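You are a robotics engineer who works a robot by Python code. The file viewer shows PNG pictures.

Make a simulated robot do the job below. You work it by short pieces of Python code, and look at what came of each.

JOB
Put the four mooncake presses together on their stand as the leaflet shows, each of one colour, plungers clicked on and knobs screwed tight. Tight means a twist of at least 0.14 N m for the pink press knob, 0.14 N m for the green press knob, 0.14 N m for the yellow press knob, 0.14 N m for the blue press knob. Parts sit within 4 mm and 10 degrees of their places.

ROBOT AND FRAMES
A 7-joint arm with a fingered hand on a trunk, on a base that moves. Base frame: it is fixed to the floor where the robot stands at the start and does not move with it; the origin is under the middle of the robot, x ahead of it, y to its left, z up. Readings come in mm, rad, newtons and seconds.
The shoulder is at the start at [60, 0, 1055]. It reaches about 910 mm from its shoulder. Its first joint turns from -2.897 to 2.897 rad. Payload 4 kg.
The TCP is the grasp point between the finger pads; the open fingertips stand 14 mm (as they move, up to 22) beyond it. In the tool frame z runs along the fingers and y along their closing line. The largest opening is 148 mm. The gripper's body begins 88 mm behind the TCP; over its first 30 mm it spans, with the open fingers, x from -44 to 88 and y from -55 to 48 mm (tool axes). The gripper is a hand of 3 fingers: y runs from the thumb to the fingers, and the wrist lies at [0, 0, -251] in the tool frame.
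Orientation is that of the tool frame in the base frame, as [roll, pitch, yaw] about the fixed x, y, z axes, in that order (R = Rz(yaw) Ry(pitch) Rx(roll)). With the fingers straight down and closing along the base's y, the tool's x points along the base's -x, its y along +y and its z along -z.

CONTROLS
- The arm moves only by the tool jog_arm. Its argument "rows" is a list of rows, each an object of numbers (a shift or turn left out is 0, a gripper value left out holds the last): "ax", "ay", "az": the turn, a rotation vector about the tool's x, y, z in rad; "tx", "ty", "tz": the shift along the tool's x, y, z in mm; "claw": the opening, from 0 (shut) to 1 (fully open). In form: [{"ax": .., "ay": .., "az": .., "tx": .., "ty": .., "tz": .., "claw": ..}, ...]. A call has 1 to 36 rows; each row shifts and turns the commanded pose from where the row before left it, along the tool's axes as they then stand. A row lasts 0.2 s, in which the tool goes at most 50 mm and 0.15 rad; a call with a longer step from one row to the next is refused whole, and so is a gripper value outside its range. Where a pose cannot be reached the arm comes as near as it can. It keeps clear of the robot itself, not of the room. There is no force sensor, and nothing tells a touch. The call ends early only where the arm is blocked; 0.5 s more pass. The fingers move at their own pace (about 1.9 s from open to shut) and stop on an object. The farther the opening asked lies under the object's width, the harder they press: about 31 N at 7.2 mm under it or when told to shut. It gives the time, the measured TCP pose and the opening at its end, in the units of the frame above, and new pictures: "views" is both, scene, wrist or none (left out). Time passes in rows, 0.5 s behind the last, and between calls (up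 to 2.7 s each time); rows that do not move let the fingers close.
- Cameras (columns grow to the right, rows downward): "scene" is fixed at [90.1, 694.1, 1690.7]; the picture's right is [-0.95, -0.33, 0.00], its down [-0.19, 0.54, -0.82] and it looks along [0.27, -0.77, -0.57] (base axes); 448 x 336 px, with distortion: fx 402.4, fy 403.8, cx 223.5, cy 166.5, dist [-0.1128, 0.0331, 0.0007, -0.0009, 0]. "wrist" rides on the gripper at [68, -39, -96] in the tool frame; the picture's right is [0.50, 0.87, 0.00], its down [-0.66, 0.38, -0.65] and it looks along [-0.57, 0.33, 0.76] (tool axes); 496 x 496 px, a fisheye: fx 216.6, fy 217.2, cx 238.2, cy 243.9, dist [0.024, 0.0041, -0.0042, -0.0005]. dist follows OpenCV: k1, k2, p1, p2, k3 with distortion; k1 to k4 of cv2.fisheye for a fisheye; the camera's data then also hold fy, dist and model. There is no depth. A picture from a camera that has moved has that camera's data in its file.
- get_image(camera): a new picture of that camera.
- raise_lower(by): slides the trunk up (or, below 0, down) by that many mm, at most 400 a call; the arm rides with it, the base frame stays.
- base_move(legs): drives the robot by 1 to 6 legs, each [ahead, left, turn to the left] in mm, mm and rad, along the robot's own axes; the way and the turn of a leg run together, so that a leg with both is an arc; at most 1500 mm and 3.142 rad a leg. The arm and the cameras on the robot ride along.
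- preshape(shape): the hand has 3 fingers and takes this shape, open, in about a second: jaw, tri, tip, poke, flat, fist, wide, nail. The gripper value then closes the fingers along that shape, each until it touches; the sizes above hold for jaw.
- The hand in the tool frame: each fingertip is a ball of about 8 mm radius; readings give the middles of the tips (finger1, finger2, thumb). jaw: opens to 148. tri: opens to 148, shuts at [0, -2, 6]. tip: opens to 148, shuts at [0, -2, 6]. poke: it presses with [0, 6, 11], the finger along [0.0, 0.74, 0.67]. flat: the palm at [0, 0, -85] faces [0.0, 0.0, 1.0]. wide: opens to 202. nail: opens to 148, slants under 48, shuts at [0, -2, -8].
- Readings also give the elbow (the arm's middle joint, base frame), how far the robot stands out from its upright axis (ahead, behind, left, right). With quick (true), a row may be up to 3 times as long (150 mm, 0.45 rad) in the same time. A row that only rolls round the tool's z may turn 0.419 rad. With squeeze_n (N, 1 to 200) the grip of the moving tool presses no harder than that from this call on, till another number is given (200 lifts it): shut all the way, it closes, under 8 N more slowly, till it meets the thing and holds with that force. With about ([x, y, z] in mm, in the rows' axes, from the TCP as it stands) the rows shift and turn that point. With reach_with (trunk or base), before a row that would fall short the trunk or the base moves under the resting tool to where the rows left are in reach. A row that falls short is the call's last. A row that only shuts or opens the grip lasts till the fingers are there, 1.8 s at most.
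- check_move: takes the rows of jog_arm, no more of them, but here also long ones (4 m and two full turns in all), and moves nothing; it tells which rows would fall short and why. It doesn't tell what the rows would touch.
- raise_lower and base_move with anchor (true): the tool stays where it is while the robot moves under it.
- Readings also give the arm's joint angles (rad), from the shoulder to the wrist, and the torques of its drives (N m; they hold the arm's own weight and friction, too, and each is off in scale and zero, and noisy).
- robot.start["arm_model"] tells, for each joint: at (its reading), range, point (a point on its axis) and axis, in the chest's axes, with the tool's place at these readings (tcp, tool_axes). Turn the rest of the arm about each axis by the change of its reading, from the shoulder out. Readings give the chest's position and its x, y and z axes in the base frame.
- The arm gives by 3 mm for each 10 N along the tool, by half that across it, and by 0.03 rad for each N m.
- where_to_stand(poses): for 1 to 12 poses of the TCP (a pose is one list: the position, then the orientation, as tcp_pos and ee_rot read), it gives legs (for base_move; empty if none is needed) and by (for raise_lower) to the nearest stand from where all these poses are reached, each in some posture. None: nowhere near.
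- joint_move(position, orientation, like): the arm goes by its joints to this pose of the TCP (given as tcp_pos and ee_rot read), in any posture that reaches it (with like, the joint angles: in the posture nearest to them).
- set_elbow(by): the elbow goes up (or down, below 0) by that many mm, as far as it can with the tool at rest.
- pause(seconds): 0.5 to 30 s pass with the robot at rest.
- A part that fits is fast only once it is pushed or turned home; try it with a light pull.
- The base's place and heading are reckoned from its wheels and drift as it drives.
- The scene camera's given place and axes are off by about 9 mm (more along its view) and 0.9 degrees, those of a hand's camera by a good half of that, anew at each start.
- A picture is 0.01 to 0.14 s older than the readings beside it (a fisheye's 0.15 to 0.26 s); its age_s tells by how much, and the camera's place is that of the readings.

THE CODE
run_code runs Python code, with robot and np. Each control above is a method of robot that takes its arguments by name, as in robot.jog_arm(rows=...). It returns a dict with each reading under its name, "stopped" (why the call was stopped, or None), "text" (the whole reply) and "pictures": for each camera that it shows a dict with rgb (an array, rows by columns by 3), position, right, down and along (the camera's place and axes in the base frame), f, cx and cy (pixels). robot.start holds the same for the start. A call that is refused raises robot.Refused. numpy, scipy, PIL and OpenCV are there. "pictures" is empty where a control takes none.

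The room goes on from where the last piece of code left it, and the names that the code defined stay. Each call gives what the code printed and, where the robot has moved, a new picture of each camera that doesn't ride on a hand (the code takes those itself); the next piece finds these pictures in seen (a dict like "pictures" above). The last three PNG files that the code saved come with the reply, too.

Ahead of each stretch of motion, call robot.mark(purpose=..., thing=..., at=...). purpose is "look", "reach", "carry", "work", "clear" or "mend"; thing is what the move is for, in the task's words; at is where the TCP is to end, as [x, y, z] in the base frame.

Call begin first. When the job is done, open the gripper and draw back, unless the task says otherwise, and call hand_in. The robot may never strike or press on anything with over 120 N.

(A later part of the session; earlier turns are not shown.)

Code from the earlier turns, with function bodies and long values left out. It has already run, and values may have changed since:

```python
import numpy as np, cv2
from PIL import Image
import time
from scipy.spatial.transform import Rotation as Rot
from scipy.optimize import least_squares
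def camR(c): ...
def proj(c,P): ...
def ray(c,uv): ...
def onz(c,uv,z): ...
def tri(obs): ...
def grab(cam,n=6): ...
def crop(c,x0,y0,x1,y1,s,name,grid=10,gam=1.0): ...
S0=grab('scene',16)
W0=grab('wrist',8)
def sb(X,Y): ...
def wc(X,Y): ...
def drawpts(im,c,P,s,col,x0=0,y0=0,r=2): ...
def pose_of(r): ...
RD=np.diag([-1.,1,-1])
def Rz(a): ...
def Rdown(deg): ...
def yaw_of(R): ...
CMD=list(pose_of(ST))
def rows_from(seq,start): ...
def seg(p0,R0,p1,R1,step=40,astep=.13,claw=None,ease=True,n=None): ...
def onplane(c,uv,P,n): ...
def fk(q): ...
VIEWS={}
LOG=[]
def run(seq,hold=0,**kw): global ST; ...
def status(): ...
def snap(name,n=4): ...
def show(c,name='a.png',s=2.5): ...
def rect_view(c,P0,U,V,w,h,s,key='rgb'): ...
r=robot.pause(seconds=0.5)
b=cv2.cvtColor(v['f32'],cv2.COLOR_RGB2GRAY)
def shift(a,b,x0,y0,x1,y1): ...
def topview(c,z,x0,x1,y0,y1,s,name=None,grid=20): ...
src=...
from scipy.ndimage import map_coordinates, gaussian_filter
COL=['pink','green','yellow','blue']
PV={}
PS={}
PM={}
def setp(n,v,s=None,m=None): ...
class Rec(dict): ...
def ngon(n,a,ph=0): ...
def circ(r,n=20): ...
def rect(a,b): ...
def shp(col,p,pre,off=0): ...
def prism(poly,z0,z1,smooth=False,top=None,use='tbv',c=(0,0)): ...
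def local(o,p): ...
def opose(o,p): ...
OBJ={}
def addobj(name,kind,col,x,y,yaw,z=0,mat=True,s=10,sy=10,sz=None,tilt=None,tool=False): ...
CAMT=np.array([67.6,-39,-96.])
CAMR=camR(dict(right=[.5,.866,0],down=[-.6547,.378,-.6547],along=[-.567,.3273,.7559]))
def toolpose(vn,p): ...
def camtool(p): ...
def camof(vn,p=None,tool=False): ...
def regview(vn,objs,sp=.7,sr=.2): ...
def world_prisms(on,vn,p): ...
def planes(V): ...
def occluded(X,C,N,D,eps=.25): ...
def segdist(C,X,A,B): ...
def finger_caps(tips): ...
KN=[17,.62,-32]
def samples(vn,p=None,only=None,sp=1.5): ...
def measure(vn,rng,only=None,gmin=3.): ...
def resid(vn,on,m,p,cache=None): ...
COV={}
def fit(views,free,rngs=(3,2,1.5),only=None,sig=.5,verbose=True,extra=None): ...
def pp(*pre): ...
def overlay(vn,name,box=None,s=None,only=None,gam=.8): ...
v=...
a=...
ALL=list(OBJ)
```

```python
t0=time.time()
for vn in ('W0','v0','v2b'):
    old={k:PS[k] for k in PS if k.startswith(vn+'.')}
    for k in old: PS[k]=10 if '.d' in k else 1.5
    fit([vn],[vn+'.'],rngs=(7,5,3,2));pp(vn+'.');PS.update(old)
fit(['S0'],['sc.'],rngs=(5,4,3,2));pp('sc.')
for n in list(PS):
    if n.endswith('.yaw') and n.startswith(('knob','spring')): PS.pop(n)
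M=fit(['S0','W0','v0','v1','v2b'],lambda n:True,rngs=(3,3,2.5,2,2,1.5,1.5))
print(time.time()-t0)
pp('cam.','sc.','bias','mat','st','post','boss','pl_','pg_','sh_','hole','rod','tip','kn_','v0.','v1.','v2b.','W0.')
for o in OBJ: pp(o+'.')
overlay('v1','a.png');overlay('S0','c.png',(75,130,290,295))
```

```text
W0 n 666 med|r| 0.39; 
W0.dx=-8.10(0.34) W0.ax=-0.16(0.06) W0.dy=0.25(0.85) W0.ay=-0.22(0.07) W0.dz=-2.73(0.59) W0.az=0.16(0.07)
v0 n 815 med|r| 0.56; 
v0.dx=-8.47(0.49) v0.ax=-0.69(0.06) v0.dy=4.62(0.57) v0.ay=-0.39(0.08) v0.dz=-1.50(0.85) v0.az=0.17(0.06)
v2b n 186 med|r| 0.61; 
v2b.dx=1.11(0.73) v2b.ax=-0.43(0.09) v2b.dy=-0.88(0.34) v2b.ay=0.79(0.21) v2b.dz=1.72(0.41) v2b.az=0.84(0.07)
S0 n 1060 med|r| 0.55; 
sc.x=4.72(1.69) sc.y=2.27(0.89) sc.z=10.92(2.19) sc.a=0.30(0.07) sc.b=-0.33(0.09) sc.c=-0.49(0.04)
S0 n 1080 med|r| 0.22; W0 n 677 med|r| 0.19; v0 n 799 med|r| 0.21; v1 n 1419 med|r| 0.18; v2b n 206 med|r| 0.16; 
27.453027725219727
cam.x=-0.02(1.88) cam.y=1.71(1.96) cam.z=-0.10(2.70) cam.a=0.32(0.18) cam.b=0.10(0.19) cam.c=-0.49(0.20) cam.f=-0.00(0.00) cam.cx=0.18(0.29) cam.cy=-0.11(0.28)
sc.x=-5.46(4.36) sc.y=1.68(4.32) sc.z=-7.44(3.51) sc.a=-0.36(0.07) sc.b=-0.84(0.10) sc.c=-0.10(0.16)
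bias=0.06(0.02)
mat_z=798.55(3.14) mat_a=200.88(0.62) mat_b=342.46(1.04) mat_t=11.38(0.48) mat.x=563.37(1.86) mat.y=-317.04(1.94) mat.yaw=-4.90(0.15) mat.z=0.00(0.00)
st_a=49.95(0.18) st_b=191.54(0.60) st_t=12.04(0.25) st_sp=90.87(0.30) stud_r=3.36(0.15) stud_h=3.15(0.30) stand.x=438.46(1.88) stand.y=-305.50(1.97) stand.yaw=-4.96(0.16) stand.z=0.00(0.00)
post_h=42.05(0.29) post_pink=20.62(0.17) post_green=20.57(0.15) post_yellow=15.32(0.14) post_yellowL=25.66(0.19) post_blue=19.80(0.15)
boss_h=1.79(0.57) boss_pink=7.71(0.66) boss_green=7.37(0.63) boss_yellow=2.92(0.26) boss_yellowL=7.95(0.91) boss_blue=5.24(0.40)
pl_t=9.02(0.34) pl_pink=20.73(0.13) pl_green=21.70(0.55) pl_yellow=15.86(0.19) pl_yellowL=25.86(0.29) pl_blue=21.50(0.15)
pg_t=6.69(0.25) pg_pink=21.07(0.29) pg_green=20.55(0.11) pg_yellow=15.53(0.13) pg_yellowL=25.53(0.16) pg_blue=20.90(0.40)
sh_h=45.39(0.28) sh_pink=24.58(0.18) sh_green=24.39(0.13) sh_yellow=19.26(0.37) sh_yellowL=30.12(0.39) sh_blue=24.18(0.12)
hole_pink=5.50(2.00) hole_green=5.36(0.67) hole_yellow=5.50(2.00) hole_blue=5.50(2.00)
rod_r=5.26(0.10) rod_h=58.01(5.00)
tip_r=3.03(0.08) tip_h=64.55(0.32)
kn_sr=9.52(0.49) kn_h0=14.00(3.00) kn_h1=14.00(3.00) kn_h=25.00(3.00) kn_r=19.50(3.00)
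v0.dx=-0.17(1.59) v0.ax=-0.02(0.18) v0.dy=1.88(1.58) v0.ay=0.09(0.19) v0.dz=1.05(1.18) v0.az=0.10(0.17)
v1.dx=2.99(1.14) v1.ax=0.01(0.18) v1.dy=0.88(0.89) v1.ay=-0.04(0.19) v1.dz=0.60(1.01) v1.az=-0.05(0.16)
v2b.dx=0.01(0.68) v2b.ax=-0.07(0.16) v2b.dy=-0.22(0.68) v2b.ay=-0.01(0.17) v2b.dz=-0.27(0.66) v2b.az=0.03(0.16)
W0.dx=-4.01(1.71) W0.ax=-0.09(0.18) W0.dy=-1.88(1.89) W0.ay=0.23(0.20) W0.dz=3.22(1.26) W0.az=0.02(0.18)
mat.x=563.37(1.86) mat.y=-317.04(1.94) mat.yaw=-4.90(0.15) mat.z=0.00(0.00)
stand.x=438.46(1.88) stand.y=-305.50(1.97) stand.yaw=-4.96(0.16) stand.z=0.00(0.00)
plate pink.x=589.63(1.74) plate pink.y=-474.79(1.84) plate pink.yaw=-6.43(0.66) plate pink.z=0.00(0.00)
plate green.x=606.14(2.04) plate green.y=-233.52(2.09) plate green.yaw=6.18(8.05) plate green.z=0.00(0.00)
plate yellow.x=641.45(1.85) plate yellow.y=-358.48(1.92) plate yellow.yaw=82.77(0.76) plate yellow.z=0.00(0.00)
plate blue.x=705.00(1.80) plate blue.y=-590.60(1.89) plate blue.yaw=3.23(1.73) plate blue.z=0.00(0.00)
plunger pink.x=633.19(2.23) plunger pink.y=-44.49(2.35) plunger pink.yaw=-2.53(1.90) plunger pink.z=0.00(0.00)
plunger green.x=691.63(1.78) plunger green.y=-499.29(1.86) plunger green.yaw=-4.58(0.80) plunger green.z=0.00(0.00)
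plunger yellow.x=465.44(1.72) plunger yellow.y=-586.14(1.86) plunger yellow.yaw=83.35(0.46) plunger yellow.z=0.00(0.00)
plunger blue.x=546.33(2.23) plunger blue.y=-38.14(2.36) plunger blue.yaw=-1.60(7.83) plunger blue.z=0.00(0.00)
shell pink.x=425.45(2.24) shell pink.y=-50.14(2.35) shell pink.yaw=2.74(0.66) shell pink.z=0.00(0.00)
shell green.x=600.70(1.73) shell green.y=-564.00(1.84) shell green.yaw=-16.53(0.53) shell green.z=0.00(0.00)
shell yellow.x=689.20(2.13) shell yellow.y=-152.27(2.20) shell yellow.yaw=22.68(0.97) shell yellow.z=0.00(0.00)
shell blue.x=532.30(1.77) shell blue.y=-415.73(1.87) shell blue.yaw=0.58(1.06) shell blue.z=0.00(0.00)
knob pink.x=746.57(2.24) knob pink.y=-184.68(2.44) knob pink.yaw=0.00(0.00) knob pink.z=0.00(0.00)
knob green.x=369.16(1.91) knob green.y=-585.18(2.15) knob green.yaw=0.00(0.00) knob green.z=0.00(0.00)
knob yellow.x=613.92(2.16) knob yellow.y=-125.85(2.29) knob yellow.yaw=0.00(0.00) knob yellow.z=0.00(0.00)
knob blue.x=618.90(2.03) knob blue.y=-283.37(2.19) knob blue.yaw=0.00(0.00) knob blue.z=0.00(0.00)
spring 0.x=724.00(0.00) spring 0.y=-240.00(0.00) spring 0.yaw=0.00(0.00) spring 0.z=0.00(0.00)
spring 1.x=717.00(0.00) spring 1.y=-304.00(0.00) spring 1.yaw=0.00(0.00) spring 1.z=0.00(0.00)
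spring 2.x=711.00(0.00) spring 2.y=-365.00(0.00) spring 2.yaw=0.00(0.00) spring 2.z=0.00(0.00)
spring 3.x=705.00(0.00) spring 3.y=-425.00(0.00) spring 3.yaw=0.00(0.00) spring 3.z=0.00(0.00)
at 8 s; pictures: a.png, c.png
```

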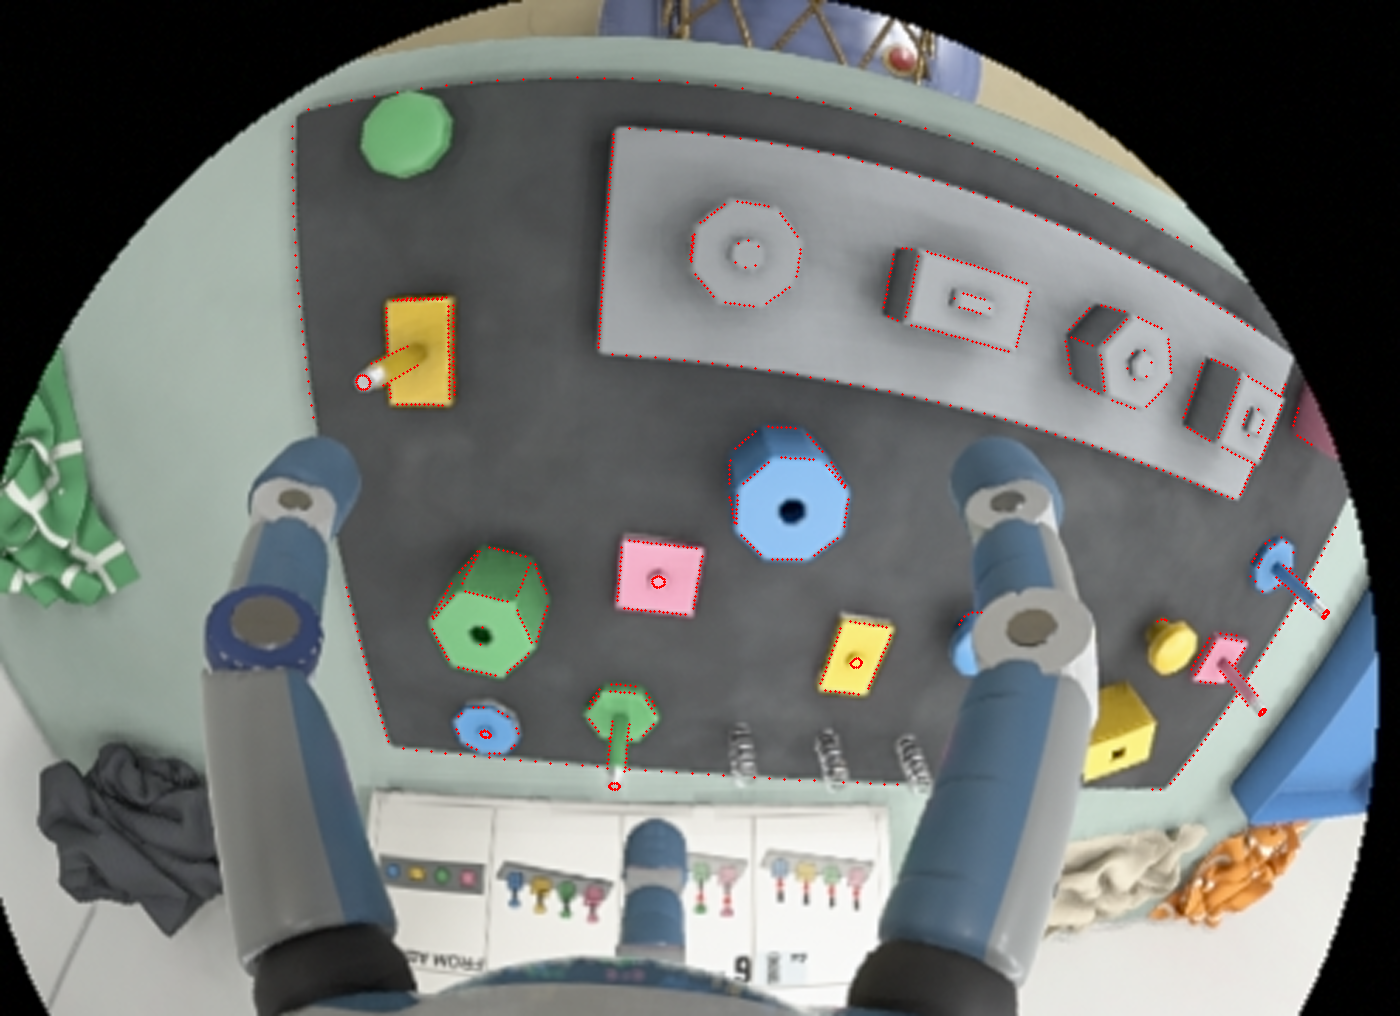

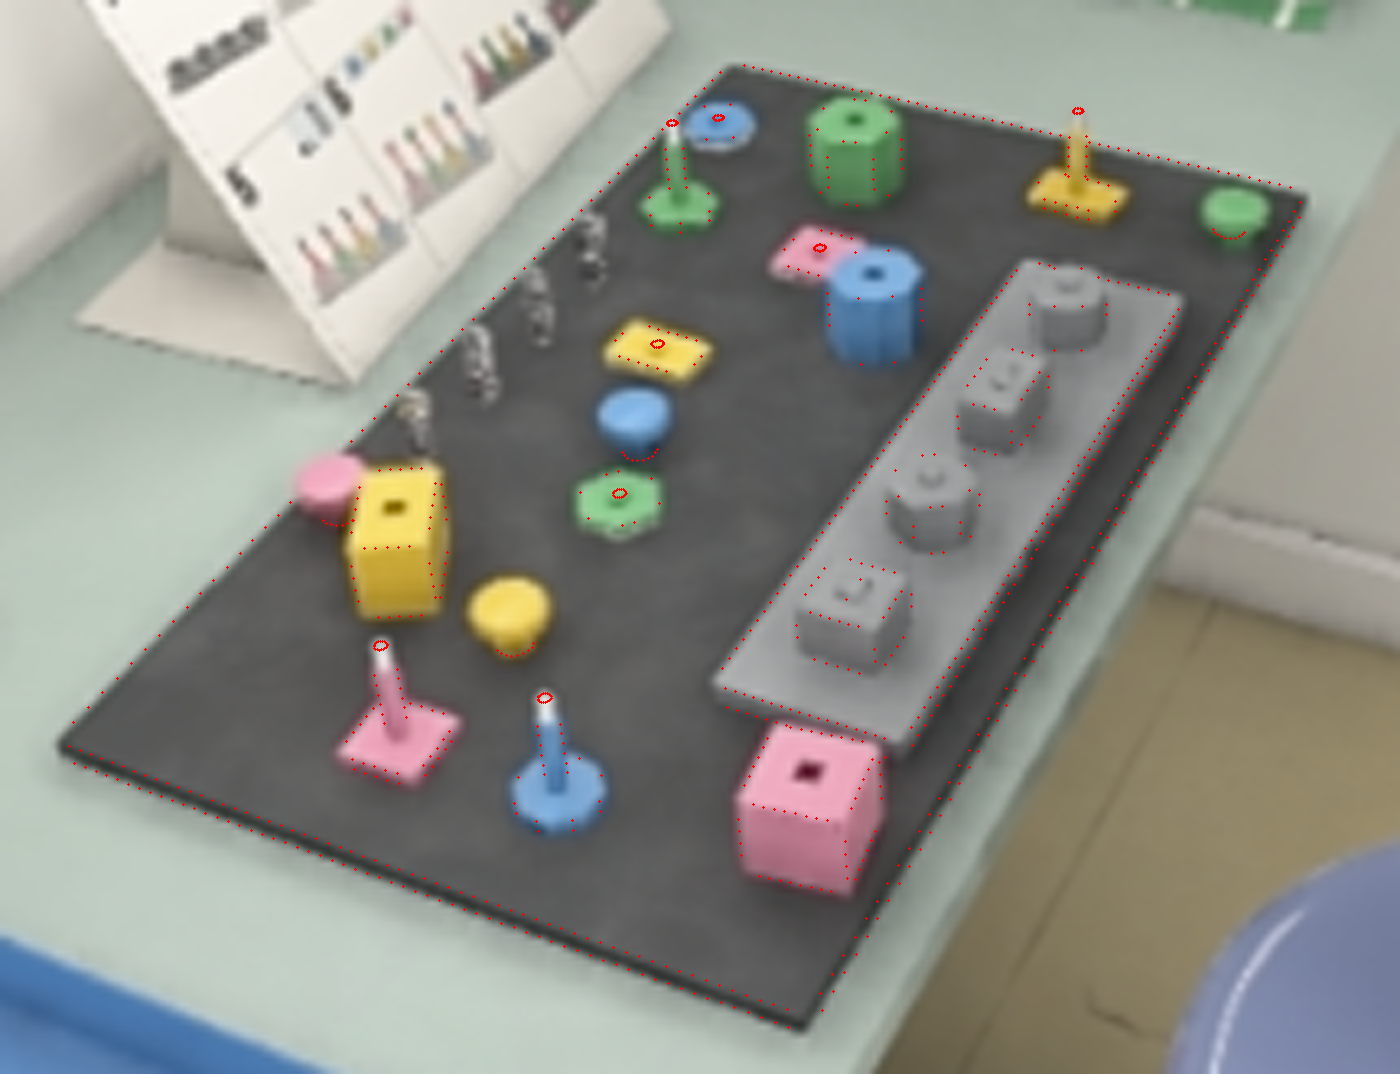

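```python
def opos(n):
    R,t=opose(OBJ[n],PV);return t
robot.mark(purpose='reach',thing='blue plate',at=[705,-591,817])
seq=seg(*CMD,[703,-589,872],Rdown(-42),step=40,claw=.42)
print(robot.check_move(rows=rows_from(seq+seg([703,-589,872],Rdown(-42),[705,-591,817],Rdown(-42)),CMD))['text'])
r=run(seq,hold=3)
print(r['fingertips'])
v=snap('b1');regview('b1',ALL);show(v,'a.png',3)
```

```text
every row is in reach
fingertips at the last pose, as now bent (base frame): [[679.0, -512.0, 812.0], [785.0, -607.0, 812.0], [650.0, -651.0, 812.0]]
t 10.1 tcp [ 703.3 -586.4  871.8] err [ 0.3  2.6 -0.2] yaw -41.92 rerr [-0.004 -0.227  0.083] w 56.1 q [0.229, 1.173, -0.602, 0.712, 0.564, 1.363, -1.461] tau [-0.05, -19.76, -1.25, -4.66, -0.14, 0.13, 0.09] chest [59.5, -320.2, 1054.4]
[[28.8, 16.2, 5.2], [-27.9, 15.2, 5.6], [0.3, -35.5, 5.4]]
at 10 s; pictures: scene, a.png
```

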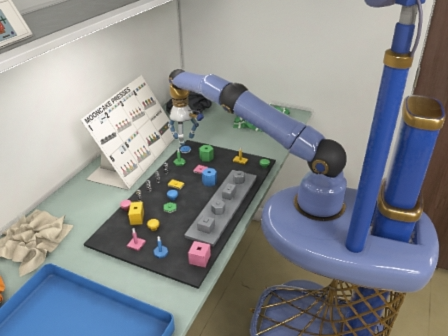

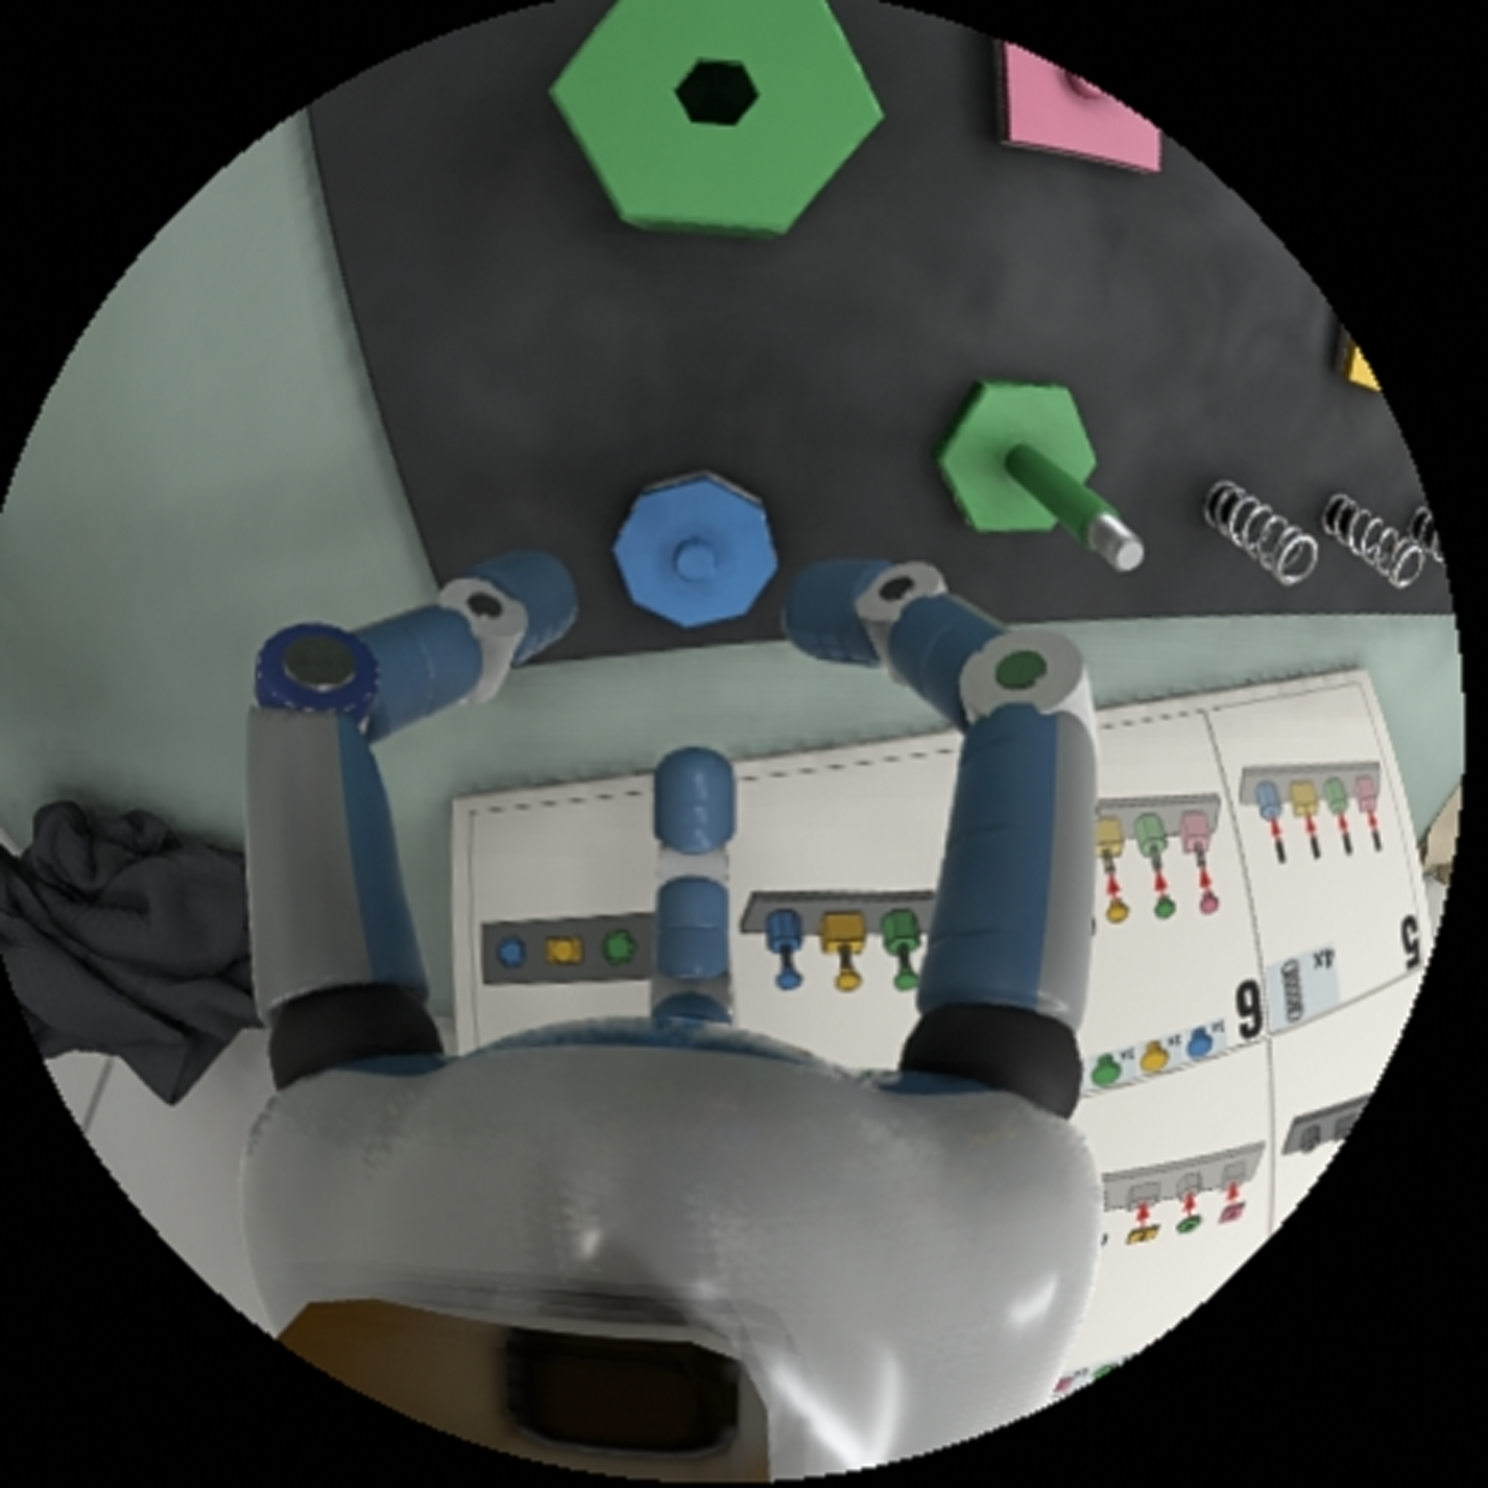

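```python
src=open('fitlib.py').read()
src=src.replace("return [prism(rect(p['mat_a'],p['mat_b']),-p['mat_t'],0)]","return [prism(rect(p['mat_a'],p['mat_b']),-p['mat_t'],0,use='TB')]")
src=src.replace("                if 'b' in q['use'] and","                if 'T' in q['use'] and (fr[k]!=fr[n]): E.append((n+k,n+j,q['smooth']))\n                if 'B' in q['use'] and (fr[k]!=fr[n+1]): E.append((k,j,q['smooth']))\n                if 'b' in q['use'] and")
src=src.replace("PV={};PS={};PM={}\n","").replace("OBJ={}\n","").replace("COV={}\n","").replace("KN=[17,.62,-32]","KN=[43,.27,-31]")
src=src.replace("-.6 if OBJ[key[0]]['kind'] in('knob','spring') else .25)","-.6 if OBJ[key[0]]['kind'] in('knob','spring') else .25) if np.ptp(W[key[0]][key[1]]['V'][:,2])>.1 else ok[ok]")
open('fitlib.py','w').write(src);exec(src)
setp('mat_t',5,3)
fit(['b1'],['b1.','cam.x','cam.y','cam.z'],rngs=(6,4,3,2))
CAL=['S0','W0','v0','v1','v2b','b1']
M=fit(CAL,lambda n:True,rngs=(3,2.5,2,1.5,1.5))
pp('cam.','bias','mat','st','post','pl_','pg_','sh_','hole','rod','tip','v1.','v2b.','b1.','plate blue.')
overlay('b1','a.png',(90,0,490,290));crop(VIEWS['b1'],170,140,290,230,12,'b.png',gam=.7)
```

```text
b1 n 587 med|r| 0.24; 
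S0 n 956 med|r| 0.21; W0 n 639 med|r| 0.17; v0 n 620 med|r| 0.23; v1 n 1434 med|r| 0.17; v2b n 209 med|r| 0.15; b1 n 596 med|r| 0.15; 
cam.x=0.10(1.55) cam.y=4.32(1.66) cam.z=-4.31(2.07) cam.a=0.34(0.15) cam.b=0.10(0.15) cam.c=-0.36(0.18) cam.f=-0.00(0.00) cam.cx=0.16(0.28) cam.cy=-0.20(0.27)
bias=0.04(0.02)
mat_z=803.78(2.28) mat_a=200.58(0.60) mat_b=340.81(0.97) mat_t=11.55(0.73) mat.x=562.31(1.62) mat.y=-314.94(1.84) mat.yaw=-5.14(0.15) mat.z=0.00(0.00)
st_a=49.91(0.16) st_b=191.31(0.54) st_t=11.39(0.25) st_sp=90.81(0.27) stud_r=4.49(0.09) stud_h=4.81(0.23) stand.x=437.97(1.58) stand.y=-303.54(1.85) stand.yaw=-5.03(0.15) stand.z=0.00(0.00)
post_h=41.26(0.29) post_pink=20.58(0.17) post_green=20.57(0.15) post_yellow=15.30(0.14) post_yellowL=25.73(0.19) post_blue=19.77(0.14)
pl_t=8.60(0.25) pl_pink=20.66(0.11) pl_green=21.80(0.55) pl_yellow=15.90(0.17) pl_yellowL=28.50(0.29) pl_blue=21.00(0.09)
pg_t=6.44(0.23) pg_pink=21.05(0.29) pg_green=20.52(0.08) pg_yellow=15.46(0.13) pg_yellowL=25.47(0.15) pg_blue=21.07(0.40)
sh_h=44.96(0.25) sh_pink=24.63(0.18) sh_green=24.32(0.08) sh_yellow=19.71(0.30) sh_yellowL=29.80(0.37) sh_blue=24.14(0.11)
hole_pink=5.50(2.00) hole_green=6.06(0.06) hole_yellow=5.20(1.18) hole_blue=5.50(2.00)
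rod_r=5.15(0.06) rod_h=58.01(5.00)
tip_r=3.07(0.06) tip_h=64.14(0.27)
v1.dx=1.00(0.77) v1.ax=0.10(0.14) v1.dy=0.53(0.75) v1.ay=-0.08(0.15) v1.dz=0.28(0.66) v1.az=0.04(0.13)
v2b.dx=-0.57(0.63) v2b.ax=-0.13(0.14) v2b.dy=-0.42(0.55) v2b.ay=0.13(0.15) v2b.dz=-0.63(0.58) v2b.az=-0.12(0.13)
b1.dx=0.90(0.62) b1.ax=0.06(0.14) b1.dy=0.01(0.54) b1.ay=-0.10(0.14) b1.dz=0.32(0.56) b1.az=0.05(0.13)
plate blue.x=703.42(1.56) plate blue.y=-588.53(1.70) plate blue.yaw=4.20(0.73) plate blue.z=0.00(0.00)
at 10 s; pictures: a.png, b.png
```

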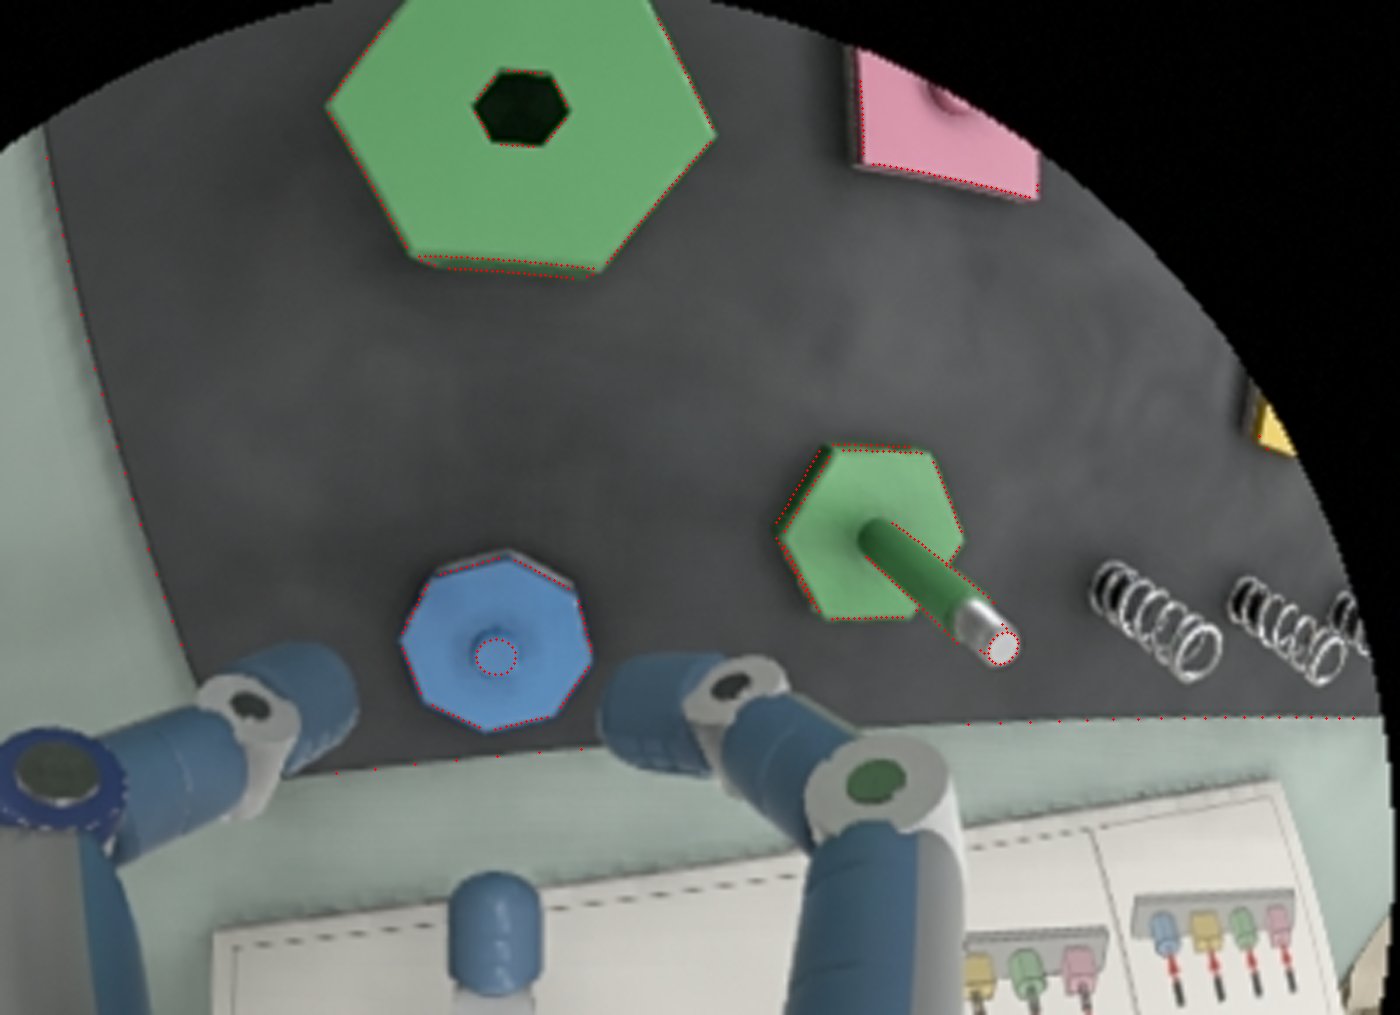

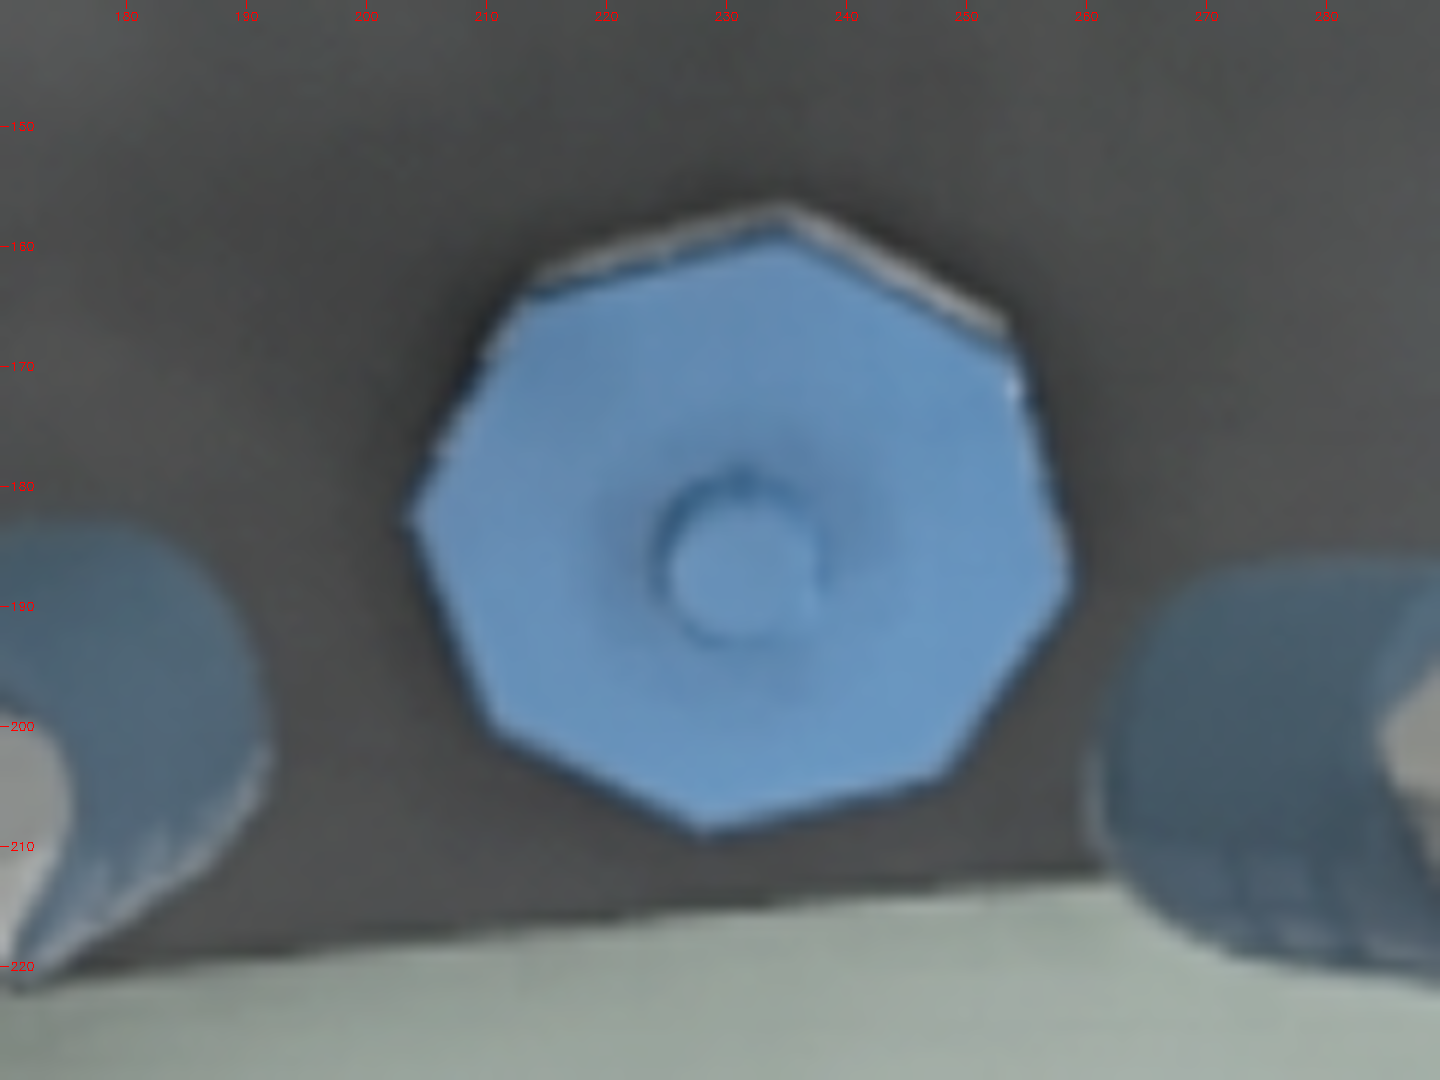

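```python
def tipdraw(vn,name,box,s,rad=8):
    v=VIEWS[vn];c=camof(vn);tp,TR=toolpose(vn,PV);x0,y0,x1,y1=box
    im=cv2.resize((255*(v['f32'][y0:y1,x0:x1]/255.)**.7).astype(np.uint8),None,fx=s,fy=s,interpolation=cv2.INTER_CUBIC)
    for t in v['tips']:
        P=tp+TR@t;d=P-c['position'];d/=np.linalg.norm(d);e1=np.cross(d,[0,0,1.]);e1/=np.linalg.norm(e1);e2=np.cross(d,e1);a=np.linspace(0,2*np.pi,40)
        drawpts(im,c,P+rad*(np.outer(np.cos(a),e1)+np.outer(np.sin(a),e2)),s,(255,0,0),x0,y0,2);drawpts(im,c,[P],s,(255,255,0),x0,y0,3)
    if name: Image.fromarray(im).save(name)
    return im
tipdraw('b1','a.png',(130,165,330,305),7);tipdraw('v1','b.png',(75,140,390,330),5)
```

```text
at 10 s; pictures: a.png, b.png
```

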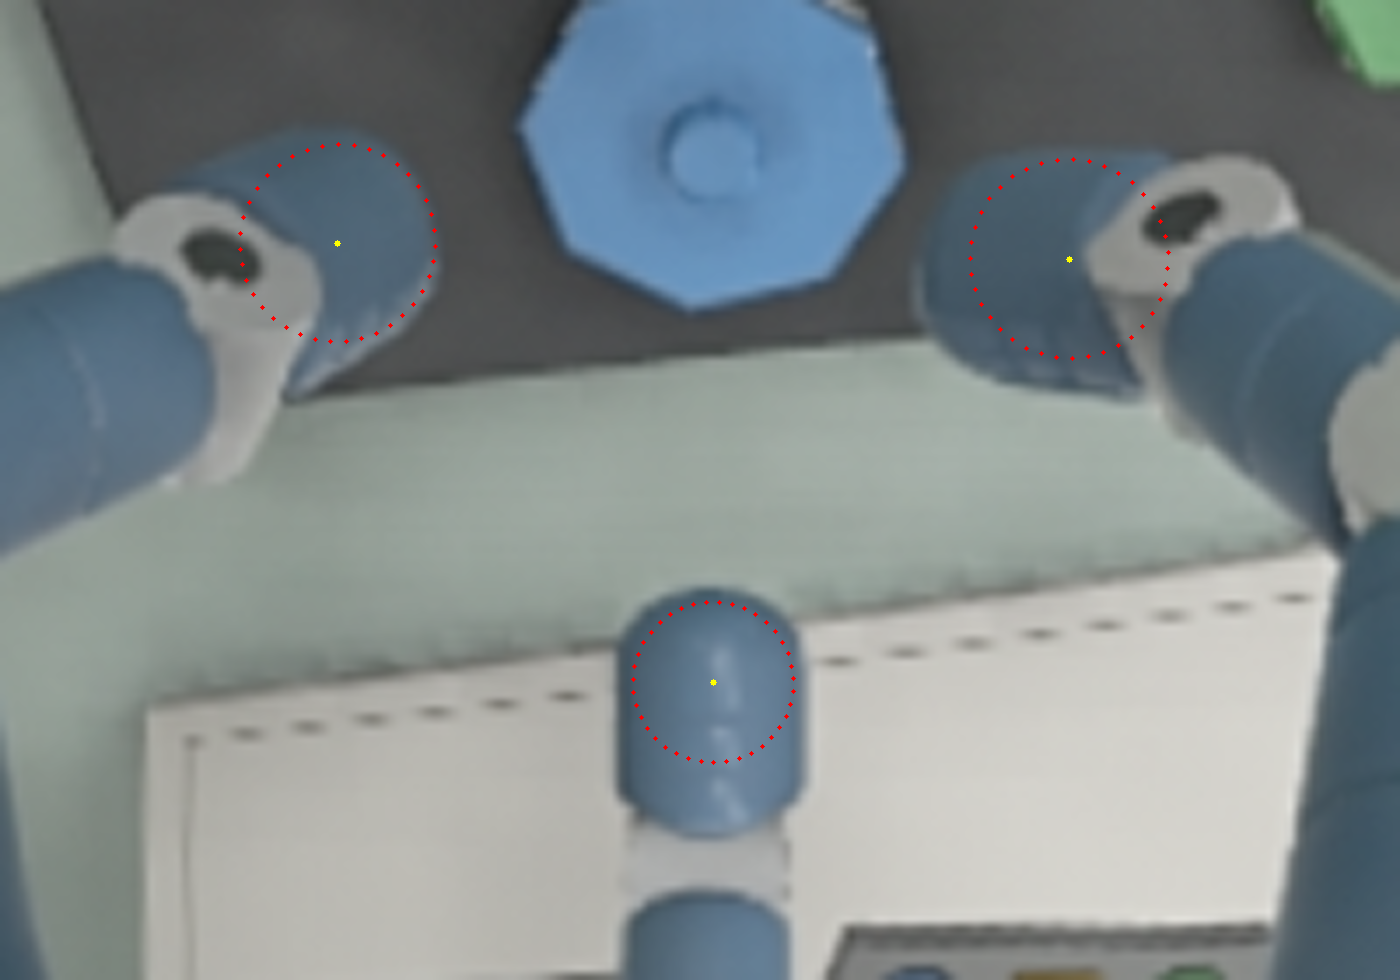

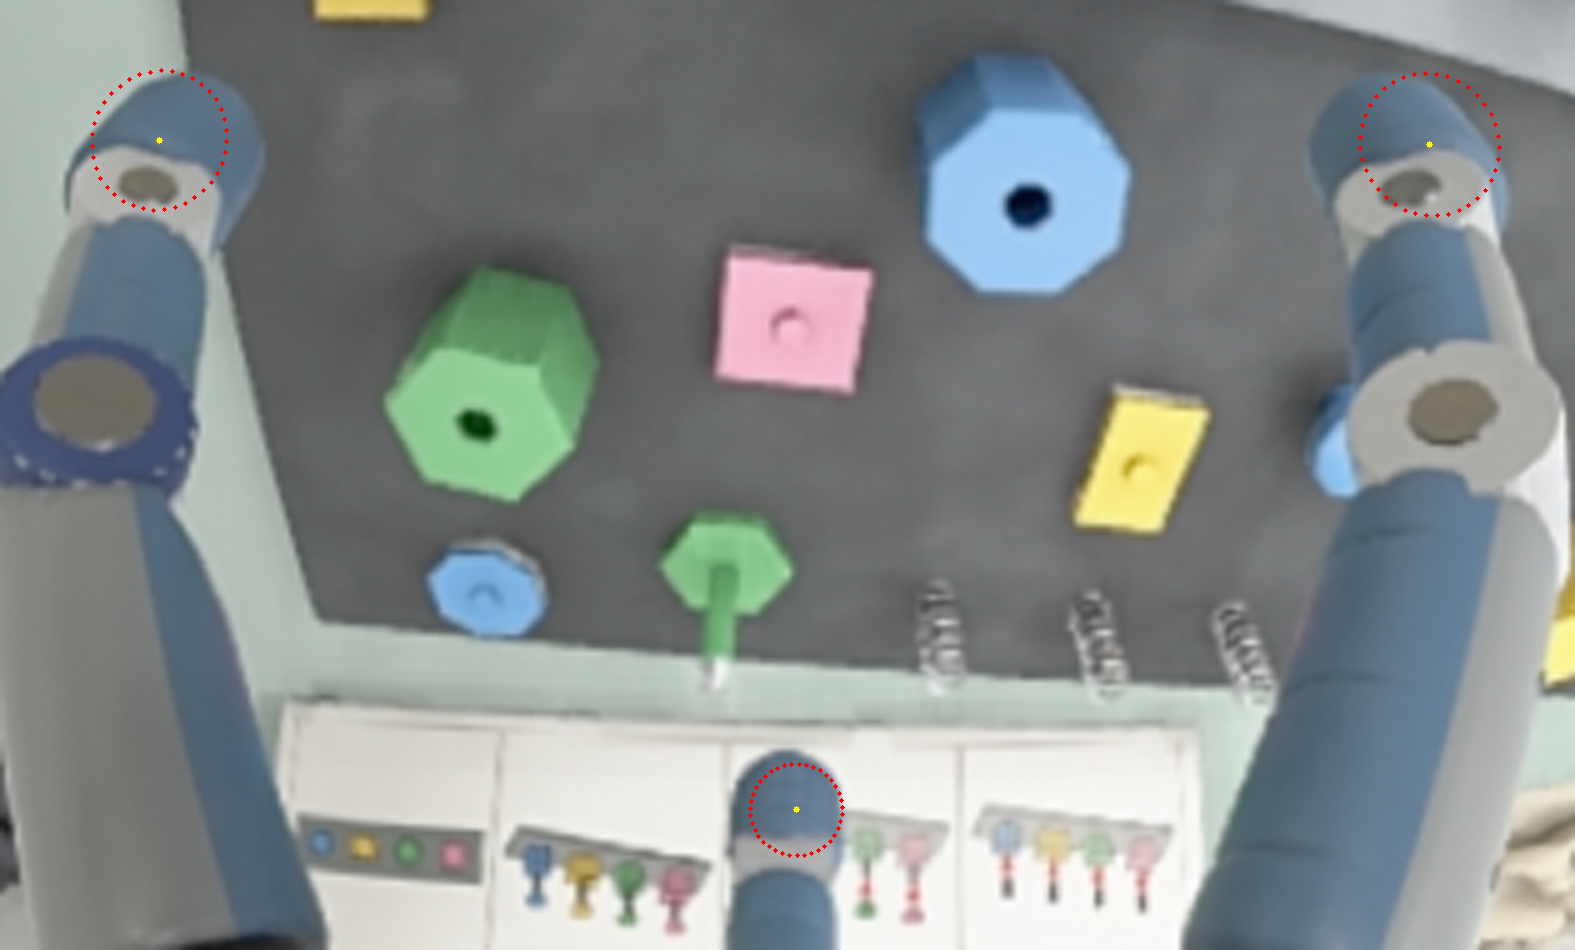

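```python
def cv_(o,s,L): return np.array([(o[0]+x/s-.5,o[1]+y/s-.5) for x,y in L])
TIPOBS=[('b1',2,cv_((130,165),7,[(270,140),(330,128),(385,150),(425,200),(440,260),(425,310)])),
('b1',0,cv_((130,165),7,[(1030,150),(975,165),(935,215),(915,285),(935,345),(985,383)])),
('b1',1,cv_((130,165),7,[(711,587),(660,603),(760,603),(620,660),(803,660)])),
('v1',2,cv_((75,140),5,[(145,82),(190,73),(235,92),(262,150),(250,195)])),
('v1',0,cv_((75,140),5,[(1390,74),(1345,90),(1312,150),(1322,195),(1430,88)])),
('v1',1,cv_((75,140),5,[(788,750),(750,766),(826,766),(733,810),(843,810)]))]
setp('tipR',9,1.5)
def tipres(p,sg=1.5):
    out=[]
    for vn,i,uv in TIPOBS:
        c=camof(vn,p,tool=True);P=RD@VIEWS[vn]['tips'][i];d=ray(c,uv)
        out.append(np.linalg.norm(np.cross(P-c['position'],d),axis=1)-p['tipR'])
    return np.concatenate(out)/sg
def f(x):
    p=dict(PV);p.update({'cam.x':x[0],'cam.y':x[1],'cam.z':x[2],'tipR':x[3]});return tipres(p,1)
s=least_squares(f,[0,4,-4,9]);print(s.x,s.fun.round(1))
for k in 'xyz': PS['cam.'+k]=6
M=fit(CAL,lambda n:True,rngs=(2,1.5,1.5))
pp('cam.','sc.','mat_z')
M=fit(CAL,lambda n:True,rngs=(2,1.5,1.5),extra=[tipres])
pp('cam.','sc.','bias','tipR','mat','st','post','pl_','v1.','v2b.','b1.','plate blue.');print(tipres(PV,1).round(1))
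```

```text
[ 3.981  3.896 -8.083  9.981] [ 1.6  1.1  0.  -1.  -1.2 -1.2  0.3  0.5 -0.1  0.4  0.6  0.3 -0.3 -1.   0.1 -1.5  0.9 -0.3  0.2  0.8  1.1  0.9 -0.1 -0.1  0.  -0.1 -0.7 -0.3 -0.4
 -0.4 -0.1 -0.1]
S0 n 948 med|r| 0.19; W0 n 637 med|r| 0.15; v0 n 608 med|r| 0.22; v1 n 1434 med|r| 0.17; v2b n 212 med|r| 0.14; b1 n 596 med|r| 0.15; 
cam.x=0.03(1.63) cam.y=4.71(1.74) cam.z=-5.01(2.24) cam.a=0.33(0.15) cam.b=0.07(0.15) cam.c=-0.37(0.18) cam.f=-0.00(0.00) cam.cx=0.10(0.28) cam.cy=-0.16(0.27)
sc.x=-5.53(4.03) sc.y=1.77(4.25) sc.z=-2.98(3.31) sc.a=-0.30(0.07) sc.b=-0.92(0.10) sc.c=-0.16(0.15)
mat_z=804.40(2.44)
S0 n 958 med|r| 0.19; W0 n 666 med|r| 0.16; v0 n 585 med|r| 0.22; v1 n 1460 med|r| 0.17; v2b n 211 med|r| 0.12; b1 n 594 med|r| 0.14; 
cam.x=3.29(0.61) cam.y=4.07(0.56) cam.z=-6.88(1.09) cam.a=0.37(0.14) cam.b=0.09(0.15) cam.c=-0.42(0.16) cam.f=-0.00(0.00) cam.cx=0.10(0.28) cam.cy=-0.21(0.27)
sc.x=-8.17(3.64) sc.y=0.99(3.69) sc.z=-2.67(2.89) sc.a=-0.32(0.07) sc.b=-0.90(0.10) sc.c=-0.13(0.14)
bias=0.05(0.02)
tipR=10.08(0.36)
mat_z=806.30(1.32) mat_a=199.54(0.54) mat_b=340.07(0.92) mat_t=13.29(0.53) mat.x=559.79(0.98) mat.y=-314.38(0.91) mat.yaw=-5.02(0.14) mat.z=0.00(0.00)
st_a=49.83(0.16) st_b=191.01(0.52) st_t=11.40(0.25) st_sp=90.65(0.26) stud_r=4.19(0.10) stud_h=4.47(0.23) stand.x=435.08(1.02) stand.y=-302.58(1.02) stand.yaw=-4.99(0.14) stand.z=0.00(0.00)
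post_h=41.24(0.28) post_pink=20.54(0.17) post_green=20.50(0.15) post_yellow=15.28(0.14) post_yellowL=25.65(0.19) post_blue=19.76(0.15)
pl_t=8.52(0.25) pl_pink=20.65(0.11) pl_green=21.79(0.54) pl_yellow=15.86(0.17) pl_yellowL=28.42(0.29) pl_blue=20.57(0.08)
v1.dx=1.11(0.71) v1.ax=0.08(0.14) v1.dy=0.50(0.70) v1.ay=-0.06(0.15) v1.dz=0.14(0.62) v1.az=0.00(0.13)
v2b.dx=-0.10(0.57) v2b.ax=-0.12(0.14) v2b.dy=-0.20(0.54) v2b.ay=0.06(0.15) v2b.dz=-0.32(0.55) v2b.az=-0.04(0.13)
b1.dx=0.56(0.54) b1.ax=0.03(0.14) b1.dy=-0.44(0.51) b1.ay=-0.07(0.14) b1.dz=0.01(0.53) b1.az=0.01(0.12)
plate blue.x=700.99(0.89) plate blue.y=-587.27(0.64) plate blue.yaw=3.60(0.68) plate blue.z=0.00(0.00)
[ 1.2  0.8 -0.1 -1.  -1.1 -1.2  0.2  0.5  0.1  0.6  0.7  0.2 -0.1 -0.8  0.2 -1.5  0.7 -1.  -0.1  0.8  1.6  1.4 -0.3  0.2  0.7  0.6 -1.3  0.1 -0.1
 -0.1 -0.3 -0.3]
at 10 s; pictures: none, as the robot has not moved
```

```python
def offs(vn):
    p,R=toolpose(vn,PV);cp,cR=VIEWS[vn]['cmd'];return p-cp,R@cR.T
dp,dR=offs('b1');print(dp,np.degrees(Rot.from_matrix(dR).as_rotvec()))
t=opos('plate blue');tgt=np.array([t[0],t[1],823.])-dp
r=run(seg(*CMD,tgt,Rdown(-41.4),step=14,claw=.46),hold=3)
print(r['fingertips'])
v=snap('b2');regview('b2',ALL);CAL.append('b2')
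fit(['b2'],['b2.'],rngs=(4,3,2));M=fit(CAL,lambda n:True,rngs=(2,1.5),extra=[tipres])
pp('cam.','mat_z','b2.','plate blue.','pl_');print(toolpose('b2',PV)[0]);overlay('b2','a.png',(90,0,490,320))
```

```text
[0.912 1.714 0.295] [ 0.046 -0.257  0.126]
t 11.9 tcp [ 699.4 -587.9  826.4] err [-0.681  1.082  3.695] yaw -41.29 rerr [ 0.106 -0.017  0.113] w 67.7 q [0.209, 1.232, -0.635, 0.764, 0.623, 1.281, -1.506] tau [-0.35, -14.5, -0.49, -2.45, -0.06, 0.2, 0.17] chest [58.9, -319.7, 1057.2]
[[36.3, 21.8, 4.5], [-35.9, 21.5, 4.6], [-0.1, -41.6, 5.5]]
b2 n 639 med|r| 0.21; 
S0 n 956 med|r| 0.19; W0 n 664 med|r| 0.16; v0 n 589 med|r| 0.23; v1 n 1462 med|r| 0.16; v2b n 211 med|r| 0.15; b1 n 594 med|r| 0.14; b2 n 639 med|r| 0.16; 
cam.x=3.25(0.59) cam.y=3.93(0.53) cam.z=-7.07(1.06) cam.a=0.31(0.13) cam.b=0.11(0.13) cam.c=-0.45(0.15) cam.f=-0.00(0.00) cam.cx=0.11(0.27) cam.cy=-0.17(0.26)
mat_z=806.28(1.24)
b2.dx=0.40(0.43) b2.ax=0.05(0.12) b2.dy=-0.64(0.41) b2.ay=-0.16(0.12) b2.dz=0.32(0.44) b2.az=0.04(0.11)
plate blue.x=700.54(0.80) plate blue.y=-586.78(0.57) plate blue.yaw=3.69(0.42) plate blue.z=0.00(0.00)
pl_t=8.89(0.23) pl_pink=20.66(0.10) pl_green=21.75(0.55) pl_yellow=15.87(0.17) pl_yellowL=28.43(0.29) pl_blue=20.60(0.07)
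[ 700.403 -588.991  826.689]
at 12 s; pictures: scene, a.png
```

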